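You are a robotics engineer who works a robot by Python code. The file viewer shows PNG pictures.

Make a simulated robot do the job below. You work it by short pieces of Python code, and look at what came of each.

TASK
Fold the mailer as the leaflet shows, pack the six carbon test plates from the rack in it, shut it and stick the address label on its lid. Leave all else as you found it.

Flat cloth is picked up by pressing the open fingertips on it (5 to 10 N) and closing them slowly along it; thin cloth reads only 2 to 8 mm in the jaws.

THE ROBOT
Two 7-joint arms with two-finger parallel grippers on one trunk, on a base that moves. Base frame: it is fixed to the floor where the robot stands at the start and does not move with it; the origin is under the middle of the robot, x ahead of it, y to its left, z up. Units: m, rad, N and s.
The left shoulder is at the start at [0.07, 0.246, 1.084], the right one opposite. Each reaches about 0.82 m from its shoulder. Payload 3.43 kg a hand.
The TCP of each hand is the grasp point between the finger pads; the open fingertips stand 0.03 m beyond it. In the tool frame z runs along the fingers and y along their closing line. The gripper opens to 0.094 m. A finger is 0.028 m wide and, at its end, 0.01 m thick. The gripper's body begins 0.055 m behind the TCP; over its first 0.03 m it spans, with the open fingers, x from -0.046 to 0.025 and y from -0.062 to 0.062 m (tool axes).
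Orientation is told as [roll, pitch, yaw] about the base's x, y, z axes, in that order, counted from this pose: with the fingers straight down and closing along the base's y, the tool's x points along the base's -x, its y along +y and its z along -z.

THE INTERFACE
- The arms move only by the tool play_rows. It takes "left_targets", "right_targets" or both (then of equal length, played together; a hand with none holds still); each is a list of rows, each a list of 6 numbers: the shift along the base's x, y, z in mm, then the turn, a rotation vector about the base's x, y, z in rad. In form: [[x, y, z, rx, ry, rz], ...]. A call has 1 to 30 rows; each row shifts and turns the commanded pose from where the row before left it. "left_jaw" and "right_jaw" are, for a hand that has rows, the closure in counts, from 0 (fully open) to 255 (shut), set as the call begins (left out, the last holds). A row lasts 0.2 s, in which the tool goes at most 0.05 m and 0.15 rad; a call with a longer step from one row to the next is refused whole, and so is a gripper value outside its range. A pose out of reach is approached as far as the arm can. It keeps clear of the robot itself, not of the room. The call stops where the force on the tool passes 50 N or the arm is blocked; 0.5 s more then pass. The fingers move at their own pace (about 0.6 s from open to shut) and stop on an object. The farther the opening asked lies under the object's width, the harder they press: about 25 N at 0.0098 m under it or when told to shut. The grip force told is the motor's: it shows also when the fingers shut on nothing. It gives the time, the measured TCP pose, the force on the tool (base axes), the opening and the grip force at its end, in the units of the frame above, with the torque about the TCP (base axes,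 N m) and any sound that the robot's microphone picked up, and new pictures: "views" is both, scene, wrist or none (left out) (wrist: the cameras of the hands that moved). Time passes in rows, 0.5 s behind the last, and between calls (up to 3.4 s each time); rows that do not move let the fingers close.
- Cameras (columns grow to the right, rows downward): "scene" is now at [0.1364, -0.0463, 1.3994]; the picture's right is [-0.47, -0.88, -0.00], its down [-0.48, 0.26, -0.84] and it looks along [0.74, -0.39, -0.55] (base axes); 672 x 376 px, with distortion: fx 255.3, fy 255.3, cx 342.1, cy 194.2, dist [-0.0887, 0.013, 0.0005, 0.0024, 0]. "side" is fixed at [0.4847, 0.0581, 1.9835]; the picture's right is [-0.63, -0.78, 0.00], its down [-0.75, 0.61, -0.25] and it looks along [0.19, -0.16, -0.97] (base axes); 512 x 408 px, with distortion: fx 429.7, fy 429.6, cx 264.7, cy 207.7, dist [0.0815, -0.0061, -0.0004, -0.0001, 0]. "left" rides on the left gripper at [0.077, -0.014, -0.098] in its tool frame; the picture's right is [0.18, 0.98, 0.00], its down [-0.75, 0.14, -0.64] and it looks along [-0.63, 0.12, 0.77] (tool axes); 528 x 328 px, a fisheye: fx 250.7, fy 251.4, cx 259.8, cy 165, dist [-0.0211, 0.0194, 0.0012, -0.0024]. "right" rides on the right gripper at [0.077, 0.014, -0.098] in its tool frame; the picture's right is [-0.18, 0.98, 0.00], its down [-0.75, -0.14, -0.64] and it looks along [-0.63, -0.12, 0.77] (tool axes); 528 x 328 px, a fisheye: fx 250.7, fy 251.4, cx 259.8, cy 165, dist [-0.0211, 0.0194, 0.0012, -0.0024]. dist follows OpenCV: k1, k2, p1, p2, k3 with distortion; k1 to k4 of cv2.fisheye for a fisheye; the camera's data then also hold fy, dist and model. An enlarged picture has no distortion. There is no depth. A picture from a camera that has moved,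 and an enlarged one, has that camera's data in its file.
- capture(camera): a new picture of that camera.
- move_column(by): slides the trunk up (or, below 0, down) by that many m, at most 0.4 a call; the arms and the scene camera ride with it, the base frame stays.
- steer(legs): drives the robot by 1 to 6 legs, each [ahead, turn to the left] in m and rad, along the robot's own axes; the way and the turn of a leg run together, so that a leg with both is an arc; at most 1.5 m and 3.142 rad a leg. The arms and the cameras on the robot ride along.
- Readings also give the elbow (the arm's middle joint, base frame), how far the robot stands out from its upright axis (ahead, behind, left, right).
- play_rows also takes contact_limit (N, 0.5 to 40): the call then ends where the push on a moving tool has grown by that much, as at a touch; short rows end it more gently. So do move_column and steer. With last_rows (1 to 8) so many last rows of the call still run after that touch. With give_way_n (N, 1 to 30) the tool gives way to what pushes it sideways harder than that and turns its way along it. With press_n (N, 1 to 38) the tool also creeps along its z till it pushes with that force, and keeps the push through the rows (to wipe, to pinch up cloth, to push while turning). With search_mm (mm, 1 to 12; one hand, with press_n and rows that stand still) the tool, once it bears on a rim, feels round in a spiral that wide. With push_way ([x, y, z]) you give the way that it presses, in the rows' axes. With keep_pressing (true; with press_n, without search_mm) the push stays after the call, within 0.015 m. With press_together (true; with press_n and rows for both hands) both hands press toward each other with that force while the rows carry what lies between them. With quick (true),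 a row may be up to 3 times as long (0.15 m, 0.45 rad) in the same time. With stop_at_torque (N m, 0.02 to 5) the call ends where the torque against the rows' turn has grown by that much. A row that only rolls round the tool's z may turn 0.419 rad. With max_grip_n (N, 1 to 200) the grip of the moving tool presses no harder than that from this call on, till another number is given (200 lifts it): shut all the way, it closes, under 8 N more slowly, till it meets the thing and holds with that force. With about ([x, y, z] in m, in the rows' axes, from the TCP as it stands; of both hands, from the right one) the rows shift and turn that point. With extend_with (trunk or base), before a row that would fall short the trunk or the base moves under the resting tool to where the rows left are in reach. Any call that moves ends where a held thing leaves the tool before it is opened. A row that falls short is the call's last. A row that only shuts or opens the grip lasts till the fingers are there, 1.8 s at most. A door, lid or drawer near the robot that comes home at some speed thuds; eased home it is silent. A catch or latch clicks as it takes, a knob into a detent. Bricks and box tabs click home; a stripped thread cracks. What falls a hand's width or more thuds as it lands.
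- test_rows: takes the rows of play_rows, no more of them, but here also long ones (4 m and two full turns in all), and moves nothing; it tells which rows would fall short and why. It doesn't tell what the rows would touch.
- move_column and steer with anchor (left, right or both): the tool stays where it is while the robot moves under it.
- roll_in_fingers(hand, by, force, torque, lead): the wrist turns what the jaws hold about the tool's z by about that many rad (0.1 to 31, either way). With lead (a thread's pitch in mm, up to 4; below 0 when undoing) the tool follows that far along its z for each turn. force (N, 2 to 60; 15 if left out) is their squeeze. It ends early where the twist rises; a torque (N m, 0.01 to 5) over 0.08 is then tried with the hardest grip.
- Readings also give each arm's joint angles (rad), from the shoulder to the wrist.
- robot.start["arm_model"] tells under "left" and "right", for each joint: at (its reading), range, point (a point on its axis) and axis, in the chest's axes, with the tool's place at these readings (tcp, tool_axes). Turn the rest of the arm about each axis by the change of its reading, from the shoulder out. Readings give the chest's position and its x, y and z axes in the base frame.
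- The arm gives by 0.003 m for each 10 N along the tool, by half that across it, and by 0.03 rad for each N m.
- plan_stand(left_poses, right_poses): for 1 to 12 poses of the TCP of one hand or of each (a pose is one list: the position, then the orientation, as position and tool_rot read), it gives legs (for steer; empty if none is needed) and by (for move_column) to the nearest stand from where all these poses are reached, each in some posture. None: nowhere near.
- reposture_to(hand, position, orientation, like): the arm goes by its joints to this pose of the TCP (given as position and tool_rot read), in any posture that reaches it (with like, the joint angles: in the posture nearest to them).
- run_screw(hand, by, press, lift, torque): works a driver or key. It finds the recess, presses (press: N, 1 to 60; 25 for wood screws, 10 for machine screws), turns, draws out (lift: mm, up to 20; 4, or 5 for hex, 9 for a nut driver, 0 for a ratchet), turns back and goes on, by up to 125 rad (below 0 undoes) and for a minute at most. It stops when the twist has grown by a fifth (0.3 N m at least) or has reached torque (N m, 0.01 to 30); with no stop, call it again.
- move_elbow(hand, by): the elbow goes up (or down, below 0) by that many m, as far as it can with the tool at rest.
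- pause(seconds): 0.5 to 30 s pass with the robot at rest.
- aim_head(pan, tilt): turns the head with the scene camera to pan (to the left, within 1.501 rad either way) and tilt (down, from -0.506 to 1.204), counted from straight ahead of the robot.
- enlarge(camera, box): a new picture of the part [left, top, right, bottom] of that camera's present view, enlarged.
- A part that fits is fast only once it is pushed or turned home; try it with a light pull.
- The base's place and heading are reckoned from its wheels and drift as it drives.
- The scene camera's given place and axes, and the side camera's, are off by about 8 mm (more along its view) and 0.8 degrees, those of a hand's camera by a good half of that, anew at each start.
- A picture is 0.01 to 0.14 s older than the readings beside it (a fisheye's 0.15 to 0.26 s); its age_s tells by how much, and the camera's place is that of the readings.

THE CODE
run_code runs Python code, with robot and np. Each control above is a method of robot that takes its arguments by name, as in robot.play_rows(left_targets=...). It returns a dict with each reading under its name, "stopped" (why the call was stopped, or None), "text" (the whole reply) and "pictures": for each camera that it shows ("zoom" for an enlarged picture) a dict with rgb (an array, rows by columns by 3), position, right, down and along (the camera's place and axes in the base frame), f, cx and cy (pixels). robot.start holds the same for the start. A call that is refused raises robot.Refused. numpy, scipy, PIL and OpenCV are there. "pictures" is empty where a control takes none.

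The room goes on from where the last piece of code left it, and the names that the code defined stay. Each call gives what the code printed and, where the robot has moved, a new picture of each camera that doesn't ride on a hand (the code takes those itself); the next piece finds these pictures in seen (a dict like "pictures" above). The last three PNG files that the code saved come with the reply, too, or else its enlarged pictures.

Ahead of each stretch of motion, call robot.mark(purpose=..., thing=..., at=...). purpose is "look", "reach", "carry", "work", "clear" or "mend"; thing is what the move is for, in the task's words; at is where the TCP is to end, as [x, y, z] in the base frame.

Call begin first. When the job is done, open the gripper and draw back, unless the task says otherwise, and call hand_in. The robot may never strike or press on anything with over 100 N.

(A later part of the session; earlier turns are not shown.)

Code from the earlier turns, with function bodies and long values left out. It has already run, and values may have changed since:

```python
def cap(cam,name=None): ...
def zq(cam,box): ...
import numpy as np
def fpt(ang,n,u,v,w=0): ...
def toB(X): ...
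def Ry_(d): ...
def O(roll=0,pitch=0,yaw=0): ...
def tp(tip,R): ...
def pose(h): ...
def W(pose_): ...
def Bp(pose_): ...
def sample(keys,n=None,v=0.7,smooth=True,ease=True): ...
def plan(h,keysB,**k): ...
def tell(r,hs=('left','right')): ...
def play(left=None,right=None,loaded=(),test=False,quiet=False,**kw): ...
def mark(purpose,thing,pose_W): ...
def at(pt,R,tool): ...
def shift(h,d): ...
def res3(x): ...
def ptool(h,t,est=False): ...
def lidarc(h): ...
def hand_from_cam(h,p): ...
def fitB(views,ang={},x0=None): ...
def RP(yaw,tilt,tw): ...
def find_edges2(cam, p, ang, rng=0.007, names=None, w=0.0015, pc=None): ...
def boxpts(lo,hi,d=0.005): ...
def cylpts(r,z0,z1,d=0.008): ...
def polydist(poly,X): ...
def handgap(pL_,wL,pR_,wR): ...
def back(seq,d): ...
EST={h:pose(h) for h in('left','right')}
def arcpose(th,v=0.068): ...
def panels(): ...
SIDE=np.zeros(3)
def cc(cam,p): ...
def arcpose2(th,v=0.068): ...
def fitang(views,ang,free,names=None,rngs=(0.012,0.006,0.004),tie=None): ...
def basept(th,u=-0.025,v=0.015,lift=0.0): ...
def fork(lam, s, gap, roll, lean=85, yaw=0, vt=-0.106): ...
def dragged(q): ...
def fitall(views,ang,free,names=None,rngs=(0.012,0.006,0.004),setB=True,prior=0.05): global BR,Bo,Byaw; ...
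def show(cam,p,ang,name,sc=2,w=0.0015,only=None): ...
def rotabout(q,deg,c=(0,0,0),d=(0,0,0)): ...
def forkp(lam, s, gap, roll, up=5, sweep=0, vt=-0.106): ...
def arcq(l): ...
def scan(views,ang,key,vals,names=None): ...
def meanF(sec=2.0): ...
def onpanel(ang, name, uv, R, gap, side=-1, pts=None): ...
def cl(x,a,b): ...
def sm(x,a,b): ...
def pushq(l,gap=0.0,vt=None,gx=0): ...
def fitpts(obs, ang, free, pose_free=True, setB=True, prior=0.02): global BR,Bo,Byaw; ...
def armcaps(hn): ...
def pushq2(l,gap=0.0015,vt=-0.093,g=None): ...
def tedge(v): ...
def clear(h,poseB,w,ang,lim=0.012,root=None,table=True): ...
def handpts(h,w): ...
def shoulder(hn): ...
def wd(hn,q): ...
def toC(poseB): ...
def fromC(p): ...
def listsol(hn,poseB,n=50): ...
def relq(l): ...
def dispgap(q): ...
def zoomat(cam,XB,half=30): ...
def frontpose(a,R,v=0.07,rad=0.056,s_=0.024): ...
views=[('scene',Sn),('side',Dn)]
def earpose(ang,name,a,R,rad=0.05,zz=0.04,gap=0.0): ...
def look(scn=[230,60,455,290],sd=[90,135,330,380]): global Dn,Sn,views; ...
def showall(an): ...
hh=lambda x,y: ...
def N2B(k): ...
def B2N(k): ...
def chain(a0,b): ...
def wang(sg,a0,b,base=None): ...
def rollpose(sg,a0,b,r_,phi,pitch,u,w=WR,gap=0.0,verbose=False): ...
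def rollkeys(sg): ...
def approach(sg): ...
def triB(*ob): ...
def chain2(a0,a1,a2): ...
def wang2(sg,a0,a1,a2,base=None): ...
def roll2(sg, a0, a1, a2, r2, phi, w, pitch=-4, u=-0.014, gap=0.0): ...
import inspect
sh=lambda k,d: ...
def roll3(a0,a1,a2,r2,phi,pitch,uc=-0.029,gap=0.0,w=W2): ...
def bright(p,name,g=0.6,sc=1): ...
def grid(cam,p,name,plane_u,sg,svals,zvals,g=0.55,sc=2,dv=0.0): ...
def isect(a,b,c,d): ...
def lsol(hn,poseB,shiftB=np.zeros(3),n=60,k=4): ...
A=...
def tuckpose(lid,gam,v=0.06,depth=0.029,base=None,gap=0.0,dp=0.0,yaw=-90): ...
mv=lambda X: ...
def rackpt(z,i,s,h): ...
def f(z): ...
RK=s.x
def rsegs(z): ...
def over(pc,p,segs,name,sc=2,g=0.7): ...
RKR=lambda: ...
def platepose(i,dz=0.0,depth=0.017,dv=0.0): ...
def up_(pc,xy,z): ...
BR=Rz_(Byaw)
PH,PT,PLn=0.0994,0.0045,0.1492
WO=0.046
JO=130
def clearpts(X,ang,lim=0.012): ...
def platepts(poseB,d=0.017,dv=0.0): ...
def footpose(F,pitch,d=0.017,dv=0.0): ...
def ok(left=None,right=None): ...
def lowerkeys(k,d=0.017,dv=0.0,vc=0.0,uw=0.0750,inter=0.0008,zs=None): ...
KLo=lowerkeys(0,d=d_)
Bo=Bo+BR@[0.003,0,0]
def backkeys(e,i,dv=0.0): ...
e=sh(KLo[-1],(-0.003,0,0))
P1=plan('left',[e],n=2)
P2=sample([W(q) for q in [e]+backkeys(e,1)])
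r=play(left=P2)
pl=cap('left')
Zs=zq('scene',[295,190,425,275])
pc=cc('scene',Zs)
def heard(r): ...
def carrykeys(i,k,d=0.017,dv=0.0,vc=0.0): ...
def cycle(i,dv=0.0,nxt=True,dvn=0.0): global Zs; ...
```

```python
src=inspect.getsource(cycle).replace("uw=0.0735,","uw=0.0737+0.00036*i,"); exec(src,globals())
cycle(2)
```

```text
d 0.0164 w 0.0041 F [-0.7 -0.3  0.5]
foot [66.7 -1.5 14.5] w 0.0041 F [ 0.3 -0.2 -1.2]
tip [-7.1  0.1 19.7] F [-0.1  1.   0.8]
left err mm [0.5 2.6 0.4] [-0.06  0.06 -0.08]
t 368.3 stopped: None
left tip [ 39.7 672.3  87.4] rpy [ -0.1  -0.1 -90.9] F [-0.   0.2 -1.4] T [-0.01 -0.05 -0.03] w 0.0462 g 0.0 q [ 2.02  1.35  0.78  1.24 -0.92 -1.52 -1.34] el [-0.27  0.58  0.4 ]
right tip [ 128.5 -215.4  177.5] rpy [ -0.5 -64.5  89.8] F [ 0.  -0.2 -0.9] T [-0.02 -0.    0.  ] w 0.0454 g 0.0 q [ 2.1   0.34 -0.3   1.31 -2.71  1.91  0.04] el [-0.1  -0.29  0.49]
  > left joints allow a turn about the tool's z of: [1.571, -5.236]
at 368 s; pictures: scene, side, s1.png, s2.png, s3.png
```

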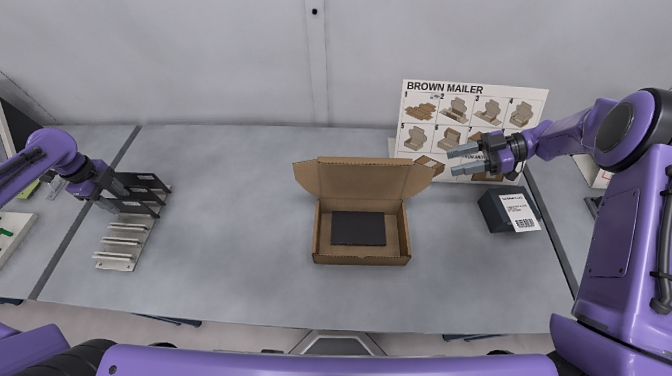

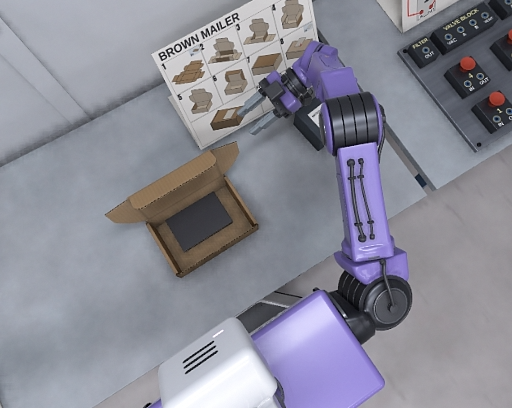

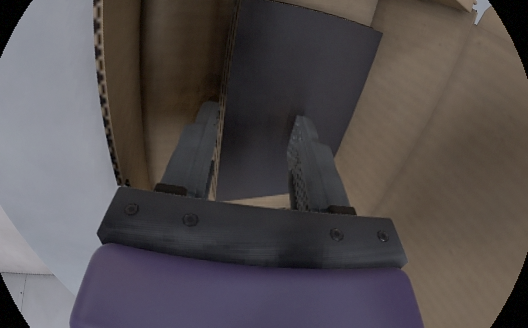

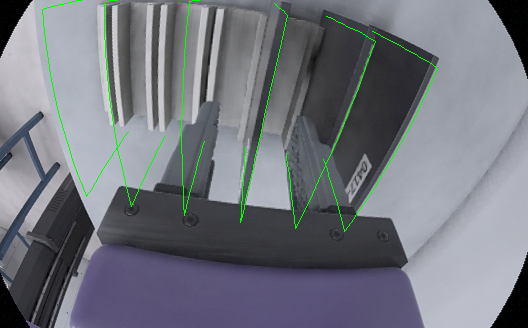

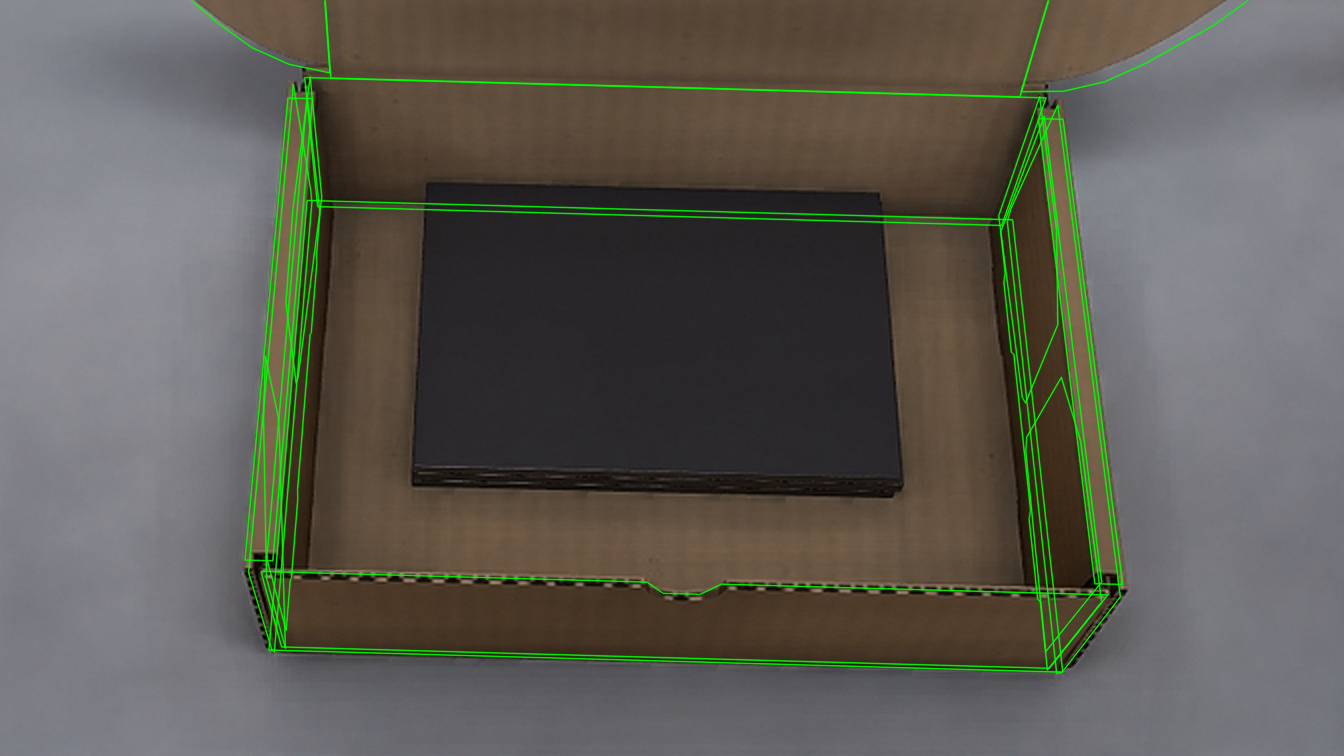

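```python
Bo=Bo+BR@[0.0007,0,0]
cycle(3)
```

```text
d 0.017 w 0.0041 F [ 0.4  0.8 -0.4]
foot [66.3 -0.1 18.4] w 0.0041 F [ 0.1 -0.2 -2.1]
tip [-7.2 -1.5 23.9] F [-1.  -0.5 -0.2]
left err mm [ 1.2  0.7 -1.9] [-0.11  0.   -0.08]
t 383.0 stopped: None
left tip [ 84.7 669.7  85.1] rpy [ -0.   -0.1 -90.9] F [ 0.1  0.  -0.9] T [-0.01 -0.01  0.02] w 0.0456 g 0.1 q [ 1.84  1.16  0.85  1.01 -0.79 -1.48 -1.42] el [-0.22  0.56  0.4 ]
right tip [ 128.3 -215.3  179.2] rpy [ -0.5 -64.5  89.8] F [-0.6  0.   0.2] T [-0.    0.03 -0.03] w 0.0454 g 0.0 q [ 2.09  0.34 -0.3   1.3  -2.7   1.9   0.03] el [-0.09 -0.29  0.5 ]
  > left joints allow a turn about the tool's z of: [1.571, -5.061]
at 383 s; pictures: scene, side, s1.png, s2.png, s3.png
```

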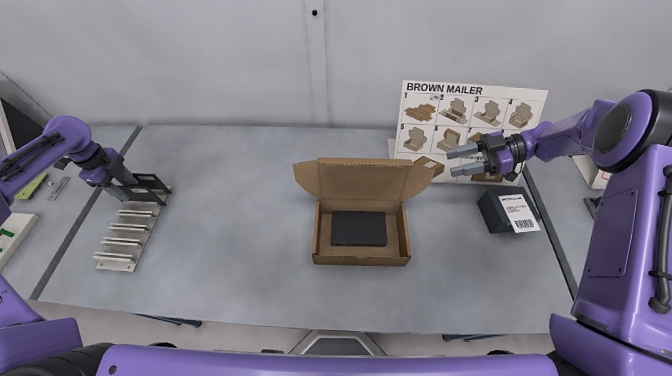

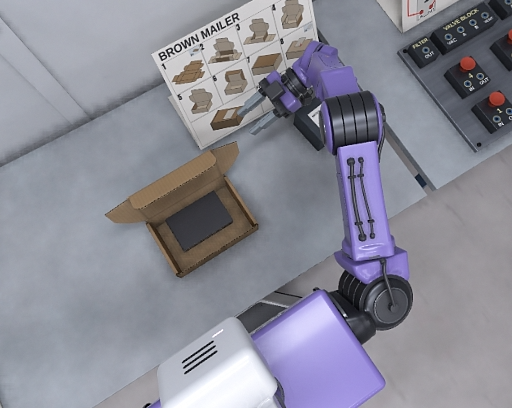

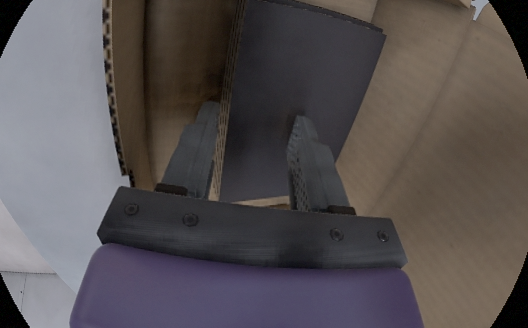

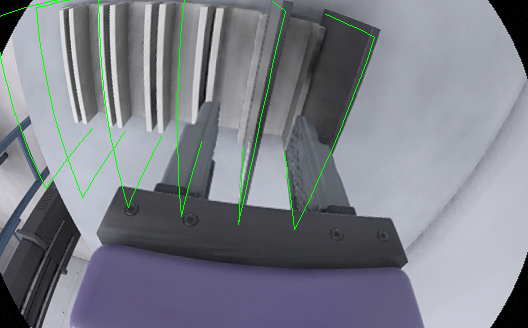

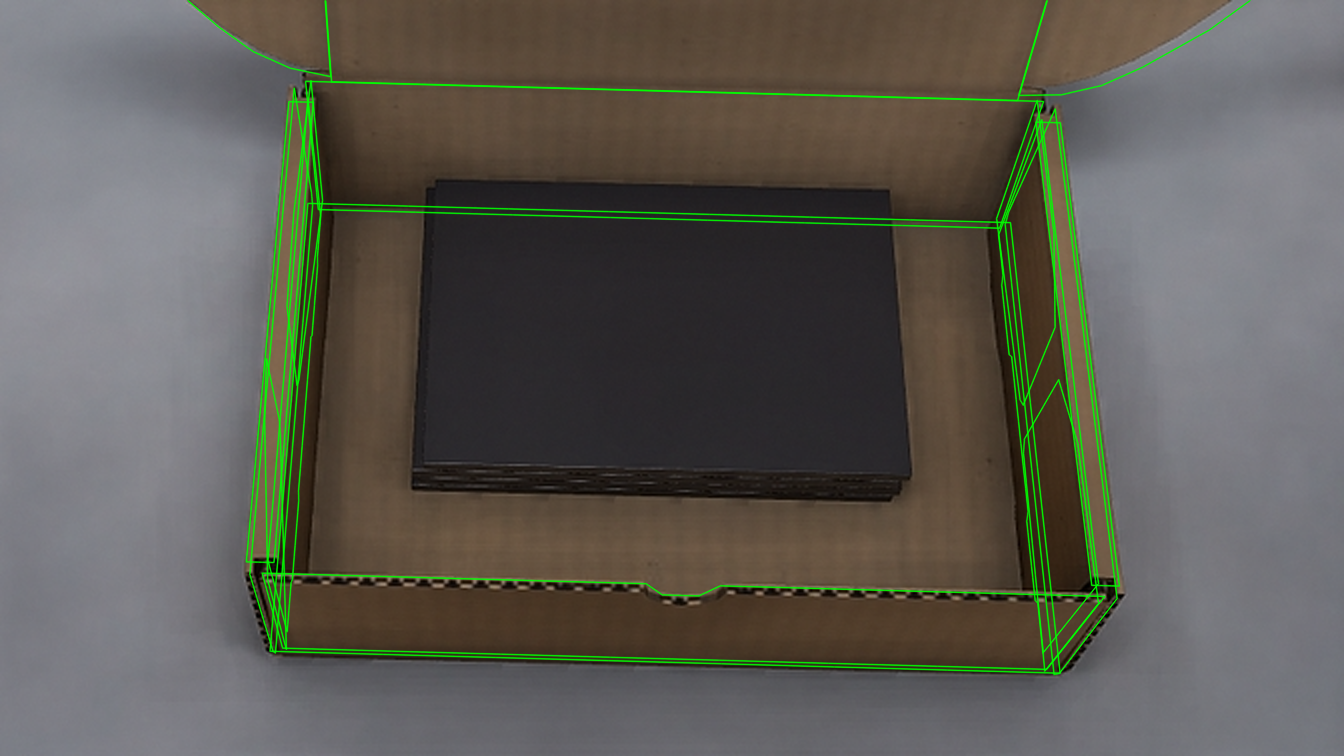

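```python
T_=[W(platepose(4,0.05)),W(platepose(5,0.05)),W(platepose(5,0.0)),W(sh(platepose(5,0.0),(0.006,0,0))),W(platepose(5,0.05))]
good=ok(T_); print(good)
cycle(4,dvn=0.0 if good else -0.025)
```

```text
True
d 0.0193 w 0.0042 F [-0.2 -0.3  1.4]
foot [66.   2.  22.8] w 0.0042 F [ 0.6 -0.3 -0.5]
tip [-4.2 -3.3 29.7] F [-0.5 -0.9 -0.5]
left err mm [ 1.4 -0.5 -0.2] [-0.23 -0.17 -0.25]
t 397.7 stopped: None
left tip [129.9 667.7  86.8] rpy [  0.2  -0.2 -91.1] F [-0.1 -0.1  0.3] T [-0.03  0.02  0.  ] w 0.0461 g 0.2 q [ 1.7   0.94  0.89  0.67 -0.6  -1.53 -1.52] el [-0.16  0.52  0.39]
right tip [ 128.3 -215.4  179.2] rpy [ -0.5 -64.5  89.8] F [0.3 0.1 0.5] T [-0.    0.03  0.  ] w 0.0454 g 0.1 q [ 2.1   0.33 -0.3   1.31 -2.71  1.91  0.04] el [-0.1  -0.29  0.49]
  > left joints allow a turn about the tool's z of: [1.571, -4.712]
at 398 s; pictures: scene, side, s1.png, s2.png, s3.png
```

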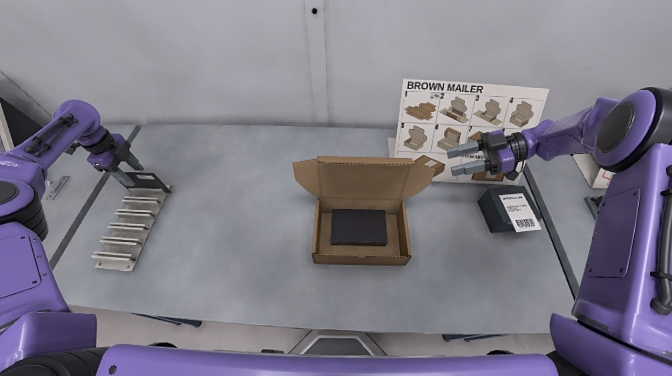

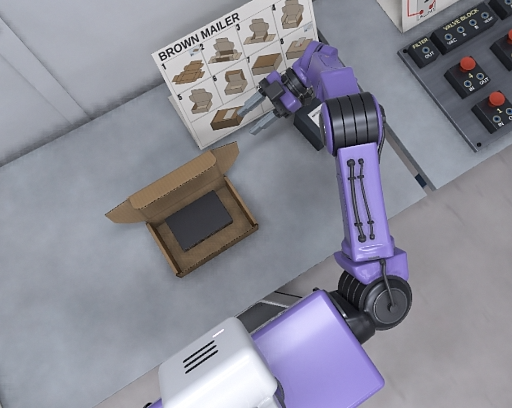

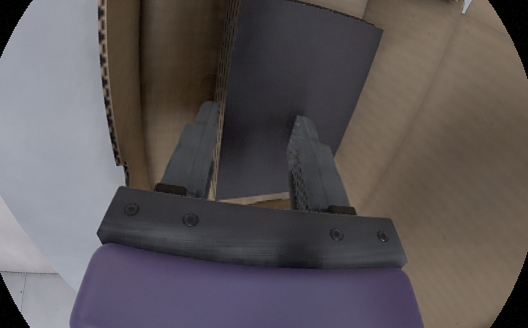

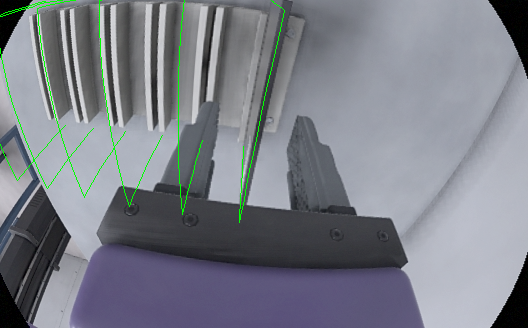

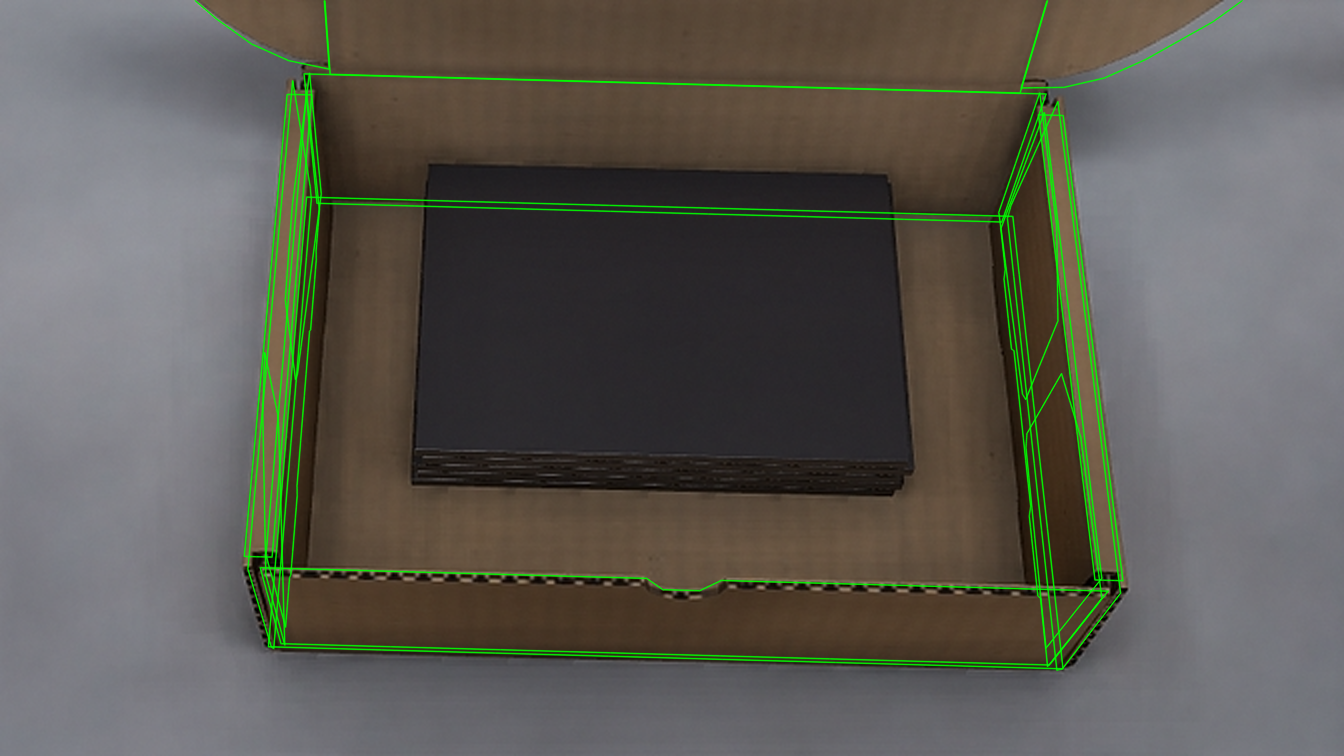

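```python
look([235,60,480,300],[85,90,325,330]); views_free=list(views)
Zlab_s=zq('scene',[465,175,555,245]); Zlab_d=zq('side',[285,80,365,160])
Bo=Bo+BR@[0.0005,0,0]
cycle(5,nxt=False)
bright(Zlab_s,'s2.png',0.9,2); bright(Zlab_d,'s3.png',0.9,2)
```

```text
d 0.0176 w 0.0044 F [-0.   0.1  1. ]
foot [65.7  1.1 28.9] w 0.0044 F [ 0.6 -0.6 -0.8]
tip [-5.3  0.7 32.1] F [0.4 0.3 0.2]
at 407 s; pictures: scene, side, s1.png, s2.png, s3.png
```

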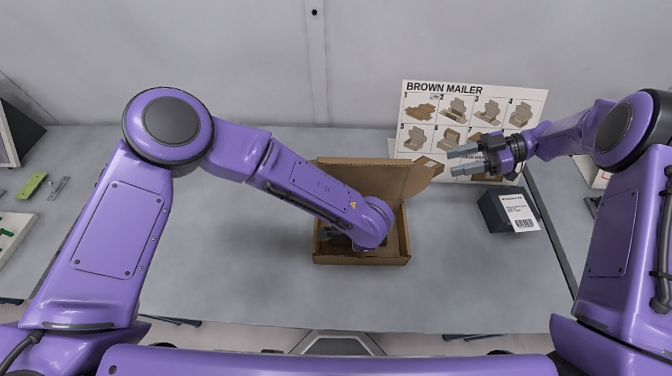

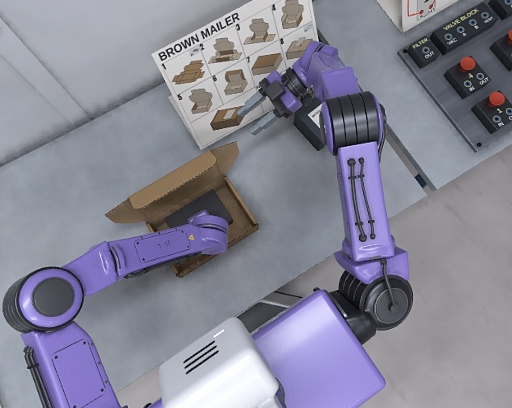

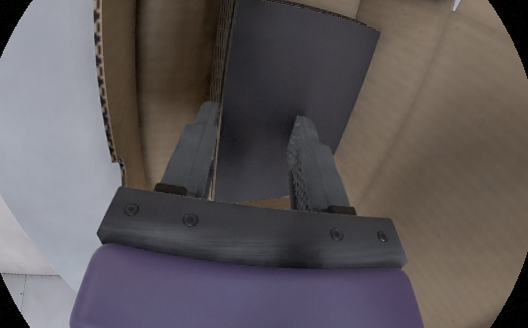

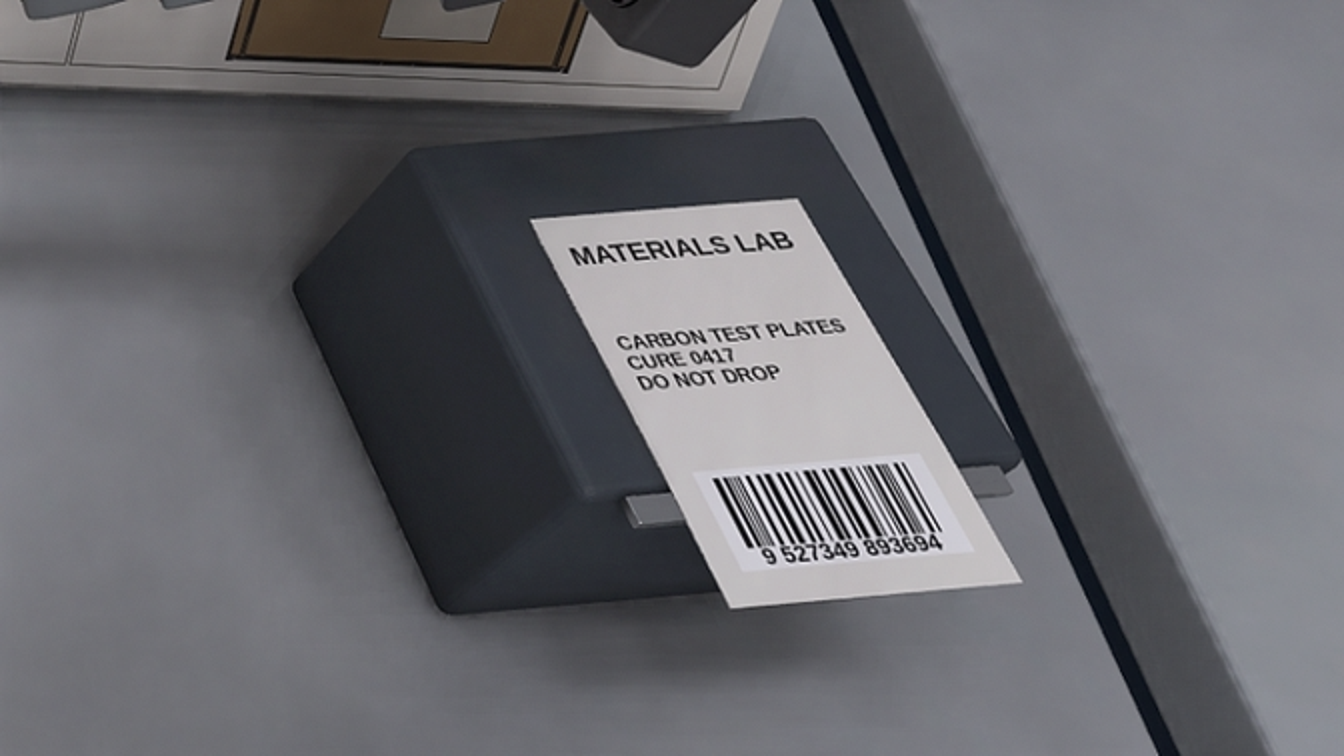

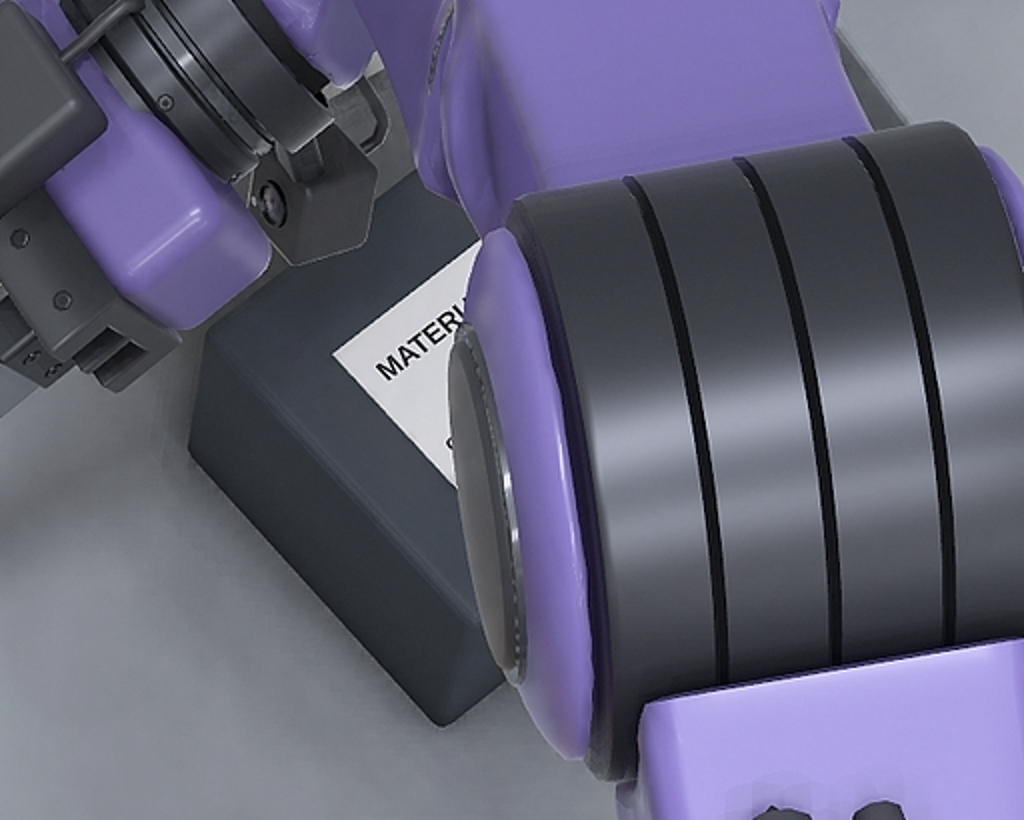

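```python
A=fitall2(views_free[:1],A,['lid','dustL','dustR'],names=['dustL','dustR'],rngs=(0.006,0.004),setB=False,pp=50)
show('scene',views_free[0][1],A,'s1.png'); show('side',views_free[1][1],A,'s2.png')
HT=0.0033
def flappose(sg,al,lid=None,r_out=0.052,l=0.098,gap=0.0,w=0.052,base=None):
    a=dict(base or A); S='L' if sg>0 else 'R'
    if lid is not None: a['lid']=lid
    a['dust'+S]=al; tau=a['back']+a['lid']-90; t=np.radians(tau); x=np.radians(al)
    Ol=fpt(a,'lid',0.1491+l,sg*0.1067,0); en=np.array([-np.cos(t),0,-np.sin(t)]); es=np.array([0,sg,0])
    f=np.cos(x)*es+np.sin(x)*en; g=np.sin(x)*es-np.cos(x)*en
    R=Ry_(-tau)@O(-sg*65,0,-sg*90)
    if al<=90: return at(Ol+r_out*f+(HT+gap)*g,R,(-0.014,-sg*(w/2+0.010),0.03)),a
    return at(Ol+(r_out-0.01)*f+(HT+gap)*g,R,(-0.014,-sg*w/2,0.03)),a
for sg,h in ((1,'left'),(-1,'right')):
    for al,ld,w in ((-5,None,0.052),(20,None,0.052),(60,None,0.052),(90,None,0.052),(115,None,0.052),(115,15,0.044),(115,35,0.044),(115,49.5,0.044)):
        q,a=flappose(sg,al,ld,w=w); print(h,al,ld,((q[0]+0.03*q[1][:,2])*1000).round(0),clear(h,q,w,a,lim=0.014),wd(h,q))
```

```text
moved mm [0. 0.] deg 0.0 {'lid': -4.0, 'back': 85.5, 'beL': 88.0, 'beR': 90.0, 'tuck': 58.0, 'front': 88.0, 'feL': 84.0, 'feR': 90.0, 'dustL': -3.7, 'outL': 89.0, 'outR': 89.0, 'inL': 91.0, 'inR': 90.0, 'stripR': 91.0, 'dustR': 1.0, 'stripL': 90.0} [20] med 0.13
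left -5 None [138. 164. 150.] {'f-:dustL': 0.8} 0.527
left 20 None [116. 163. 154.] {'f-:dustL': 1.8} 0.505
left 60 None [ 87. 141. 158.] {'f-:dustL': 1.8} 0.474
left 90 None [ 79. 116. 159.] {'f+:lid': 9.0, 'f+:dustL': 9.0, 'f-:dustL': 1.8} 0.464
left 115 None [ 81.  98. 159.] {'f+:lid': 11.0, 'f+:dustL': 11.0, 'f-:dustL': 1.8} 0.467
left 115 15 [ 49.  98. 153.] {'f+:lid': 3.0, 'f+:dustL': 3.0, 'f-:dustL': 1.8} 0.409
left 115 35 [ 24.  98. 137.] {'f+:lid': 3.0, 'f+:dustL': 3.0, 'f-:dustL': 1.8} 0.368
left 115 49.5 [  9.  98. 121.] {'f+:lid': 3.0, 'f+:dustL': 3.0, 'f-:dustL': 1.8} 0.356
right -5 None [ 138. -164.  150.] {'f+:dustR': 0.8} 0.546
right 20 None [ 116. -163.  154.] {'f+:dustR': 1.8} 0.524
right 60 None [  87. -141.  158.] {'f+:dustR': 1.8} 0.491
right 90 None [  79. -116.  159.] {'f+:dustR': 1.8, 'f-:lid': 9.0, 'f-:dustR': 9.0} 0.475
right 115 None [ 81. -98. 159.] {'f+:dustR': 1.8, 'f-:lid': 11.0, 'f-:dustR': 11.0} 0.473
right 115 15 [ 49. -98. 153.] {'f+:dustR': 1.8, 'f-:lid': 3.0, 'f-:dustR': 3.0} 0.417
right 115 35 [ 24. -98. 137.] {'f+:dustR': 1.8, 'f-:lid': 3.0, 'f-:dustR': 3.0} 0.379
right 115 49.5 [  9. -98. 121.] {'f+:dustR': 1.8, 'f-:lid': 3.0, 'f-:dustR': 3.0} 0.367
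at 407 s; pictures: s1.png, s2.png
```

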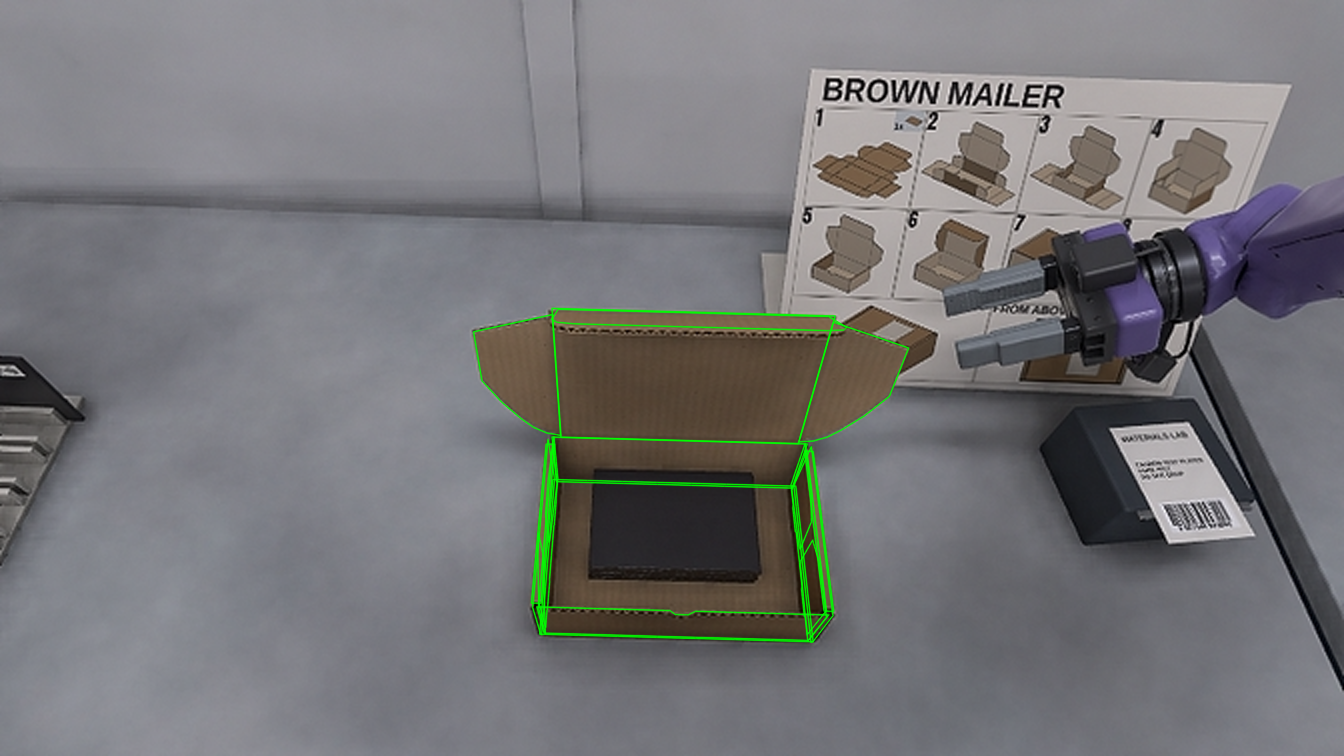

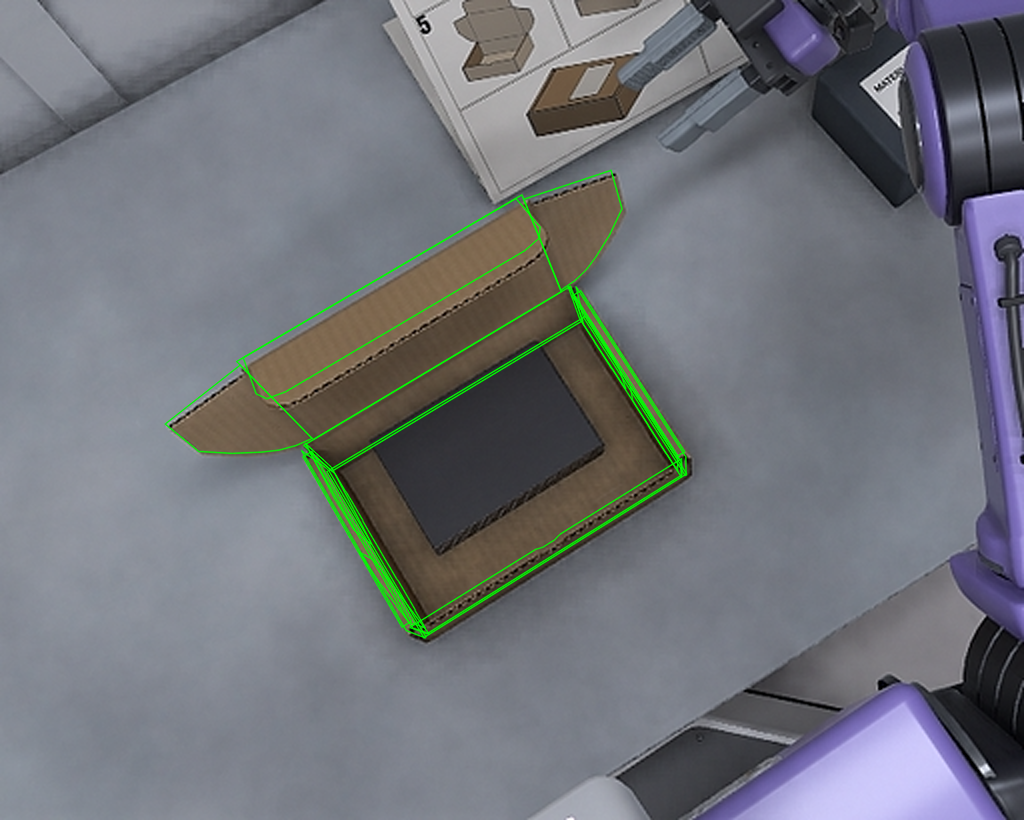

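```python
SIDE=np.array(SIDE)+[0.003,-0.0003,0]
A.update(lid=-3.3,tuck=60,dustL=-4.5,dustR=2.5)
WF=0.052; JF=114
sL=flappose(1,-5,gap=0.006)[0]; sR=flappose(-1,2.5,gap=0.006)[0]
cur=Bp(EST['left'])
KL=[(cur[0]-0.04*cur[1][:,2],cur[1]),tp((-0.022,0.03,0.104),O(-3,-16,-90)),tp((-0.005,0.13,0.135),O(-22,-8,-90)),tp((0.05,0.215,0.155),O(-45,2,-90)),(sL[0]+[-0.012,0.05,0.008],Ry_(6)@O(-61,0,-90)),(sL[0]+[0.002,0.018,0.002],sL[1]),sL]
PL=plan('left',KL); n=len(PL); print(n)
PR=plan('right',[(sR[0]+[0.002,-0.025,0.012],sR[1]),sR],n=6); PR=[EST['right']]*(n-6)+PR
for q in PL: b=Bp(q); print(((b[0]+0.03*b[1][:,2])*1000).round(0),clear('left',b,WF,A,lim=0.016),wd('left',b))
print([clear('right',Bp(q),WF,A,lim=0.016) for q in PR[-6:]])
seq=[(20,None),(50,None),(80,None),(100,None),(115,None),(115,10),(115,25),(115,38),(115,49.5)]
print(ok(PL[1::2]+[PL[-1]]+[W(flappose(1,a_,l_)[0]) for a_,l_ in seq],PR[1::2]+[PR[-1]]+[W(flappose(-1,a_,l_)[0]) for a_,l_ in seq]),ok(PL,PR))
```

```text
17
[-11.  -0.  46.] {'f-:front': 13.0} 0.427
[-18.   0.  71.] {'f-:front': 14.5} 0.415
[-20.  19.  96.] {} 0.392
[-23.  44. 111.] {} 0.366
[-20.  72. 121.] {} 0.345
[-14. 100. 128.] {} 0.333
[ -6. 127. 134.] {} 0.332
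[  2. 151. 140.] {} 0.339
[ 12. 176. 145.] {} 0.353
[ 24. 198. 150.] {} 0.376
[ 40. 212. 154.] {} 0.404
[ 60. 215. 156.] {} 0.434
[ 91. 216. 157.] {} 0.471
[120. 216. 157.] {} 0.506
[139. 204. 155.] {} 0.528
[145. 178. 152.] {'f-:dustL': 9.4} 0.534
[143. 164. 150.] {'f-:dustL': 6.7} 0.531
[{}, {}, {}, {'f+:dustR': 11.1}, {'f+:dustR': 8.3}, {'f+:dustR': 7.8}]
True True
at 407 s; pictures: scene, side
```

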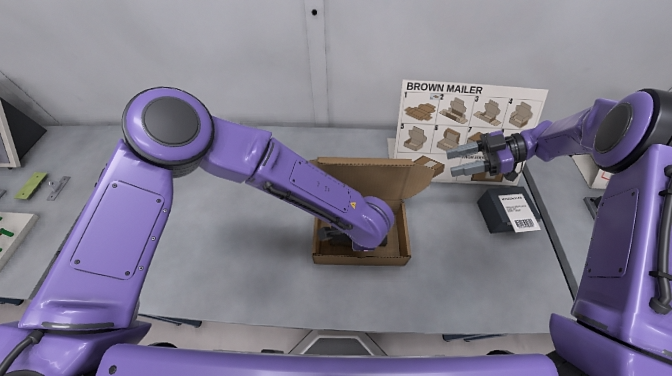

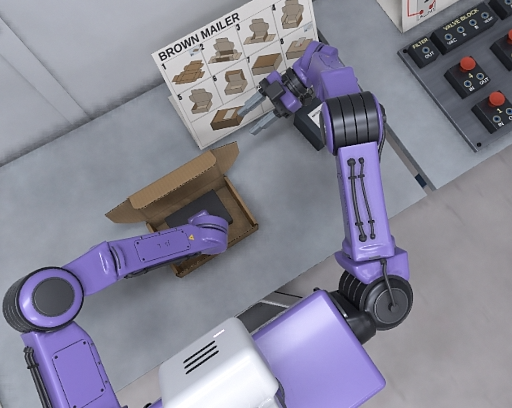

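```python
mark('reach','dust flaps of the mailer',PL[-1])
r=play(left=PL,right=PR,left_jaw=JF,right_jaw=JF)
look([235,60,480,300],[85,90,325,330]); showall(A)
Zs=zq('scene',[295,190,425,275]); bright(Zs,'s3.png',0.7,2)
```

```text
left err mm [-1.2  0.5 -0.1] [-0.06  0.02 -0.05]
right err mm [-1.6  1.2 -1.7] [-0.05 -0.18 -0.02]
t 410.9 stopped: None
left tip [141.7 164.1 150.3] rpy [-18.  -63.9 -73.7] F [-0.3  0.4 -0.2] T [-0.01  0.03 -0.01] w 0.0521 g 0.0 q [ 1.48  0.81  1.31  1.33  0.04 -1.22 -1.24] el [-0.14  0.49  0.35]
right tip [ 134.7 -163.7  149.5] rpy [ 17.5 -63.9  74.1] F [-0.2 -0.3  0.1] T [ 0.   -0.02 -0.02] w 0.0522 g 0.1 q [ 1.99  0.22 -0.26  1.25 -2.63  1.9   0.16] el [-0.08 -0.26  0.47]
  > left joints allow a turn about the tool's z of: [2.269, -4.712]
  > right joints allow a turn about the tool's z of: [3.491, -3.316]
at 411 s; pictures: scene, side, s1.png, s2.png, s3.png
```

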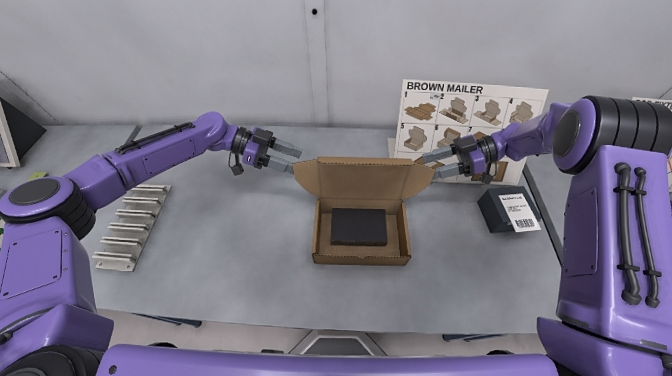

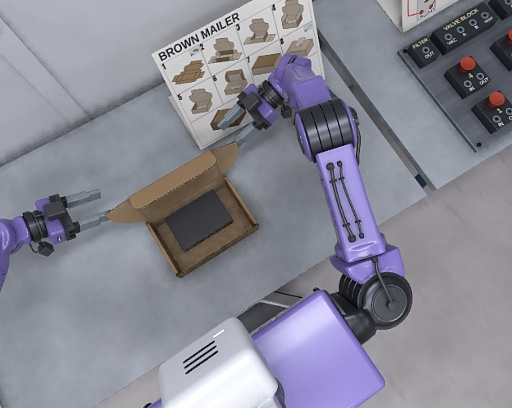

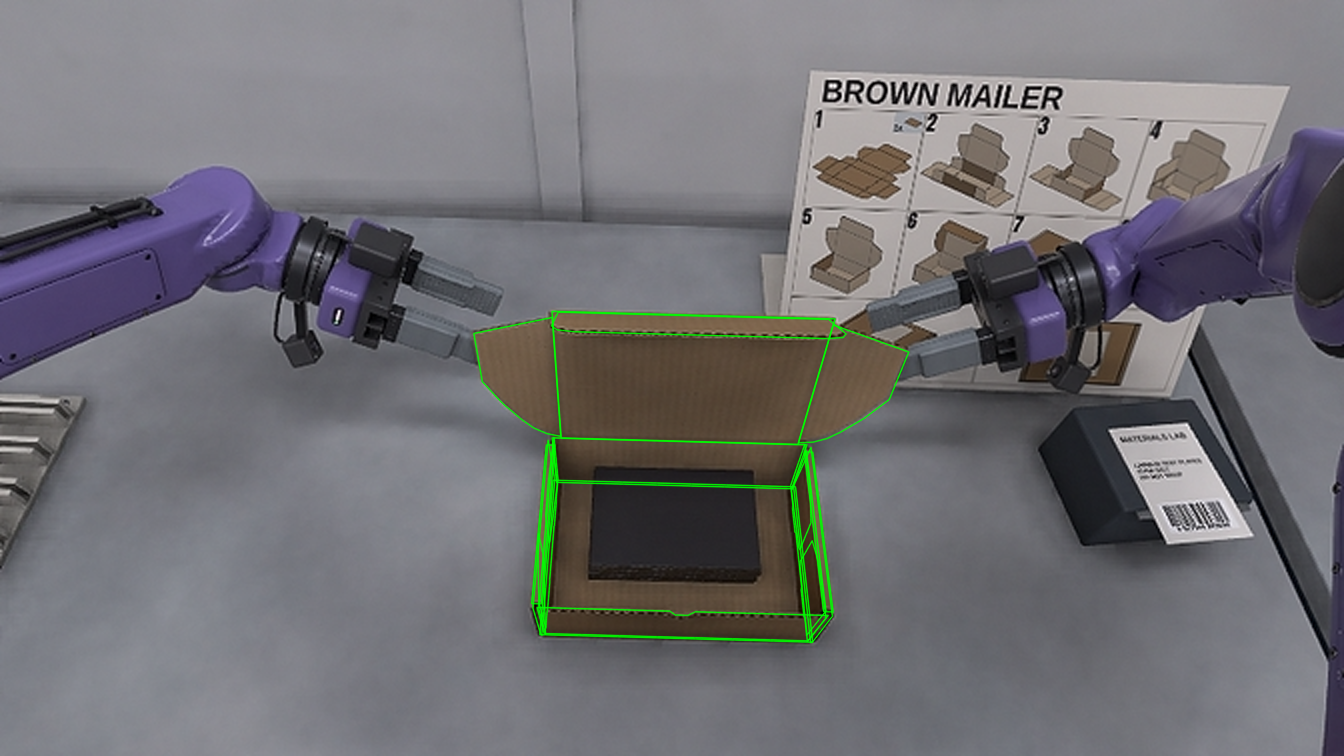

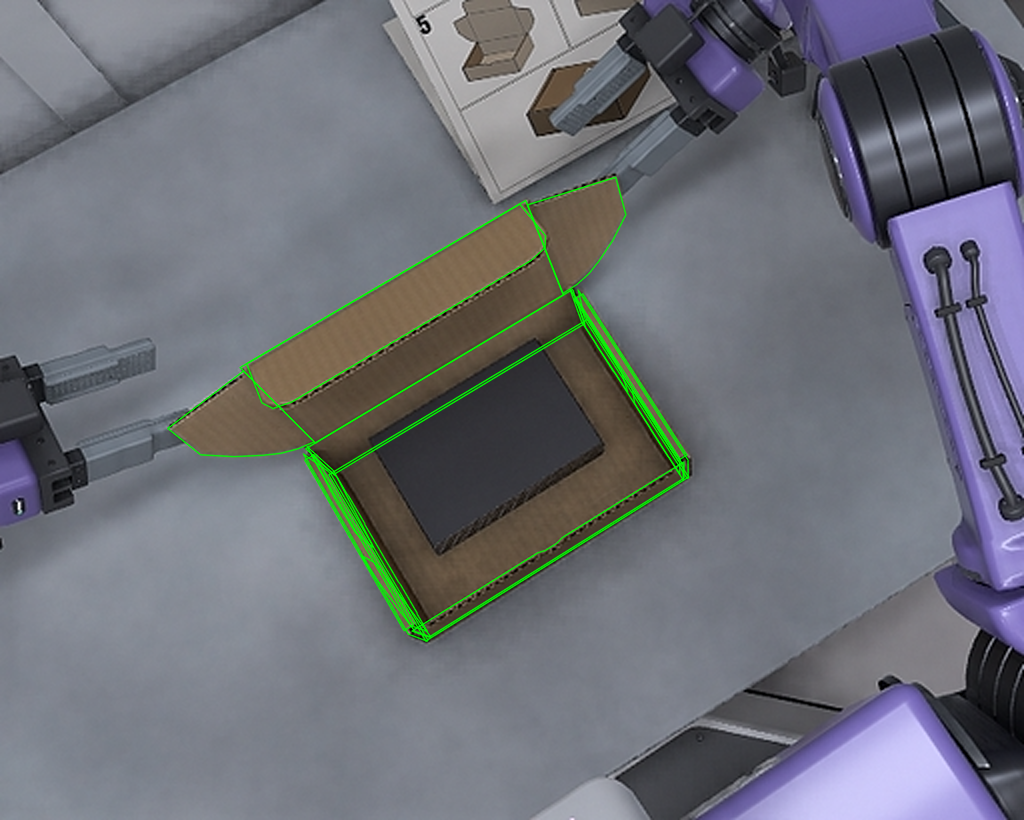

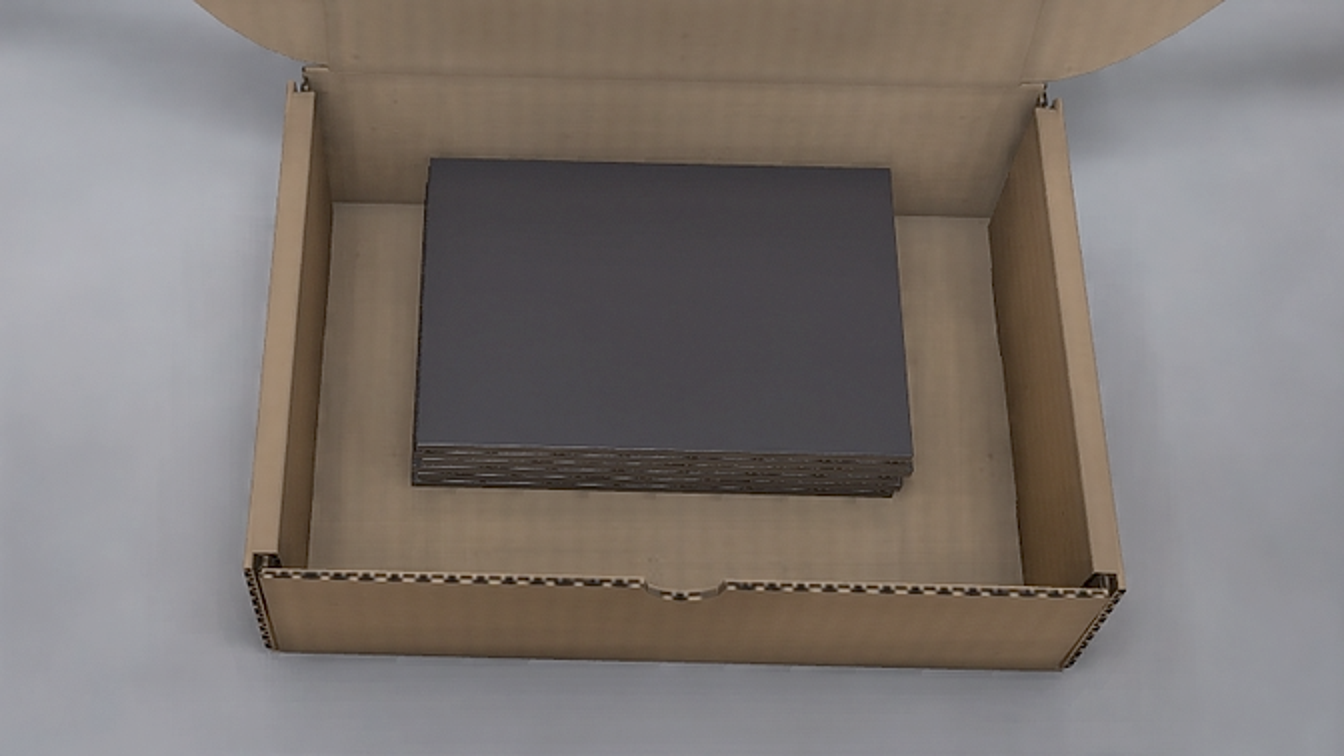

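```python
aL=[0,12,27,43,59,72,80,82,83,84,86,88]; aR=[None]*4+[5,15,29,45,60,73,83,88]
PL=[W(flappose(1,a_,r_out=0.051)[0]) for a_ in aL]; PR=[EST['right'] if a_ is None else W(flappose(-1,a_,r_out=0.051)[0]) for a_ in aR]
if ok(PL,PR):
    mark('work','dust flaps of the mailer',PL[-1])
    r=play(left=PL,right=PR,loaded=('left','right'))
    an=dict(A,dustL=88,dustR=88)
    look([235,60,480,300],[85,90,325,330]); showall(an)
```

```text
t 414.0 stopped: None
left tip [ 78.9 118.  160.2] rpy [-18.2 -63.9 -73.7] F [0.1 0.3 0.7] T [-0.04  0.01  0.01] w 0.0521 g 0.1 q [ 1.53  0.91  1.27  1.67 -0.1  -0.94 -1.23] el [-0.16  0.52  0.36]
right tip [  77.9 -118.3  159.3] rpy [ 17.4 -63.7  74.4] F [ 1.4 -0.3  0.6] T [-0.04 -0.01  0.02] w 0.052 g 0.1 q [ 2.18  0.13 -0.26  1.63 -2.51  1.75  0.09] el [-0.1  -0.23  0.52]
  > left joints allow a turn about the tool's z of: [2.443, -4.887]
  > right joints allow a turn about the tool's z of: [3.142, -3.491]
at 414 s; pictures: scene, side, s1.png, s2.png
```

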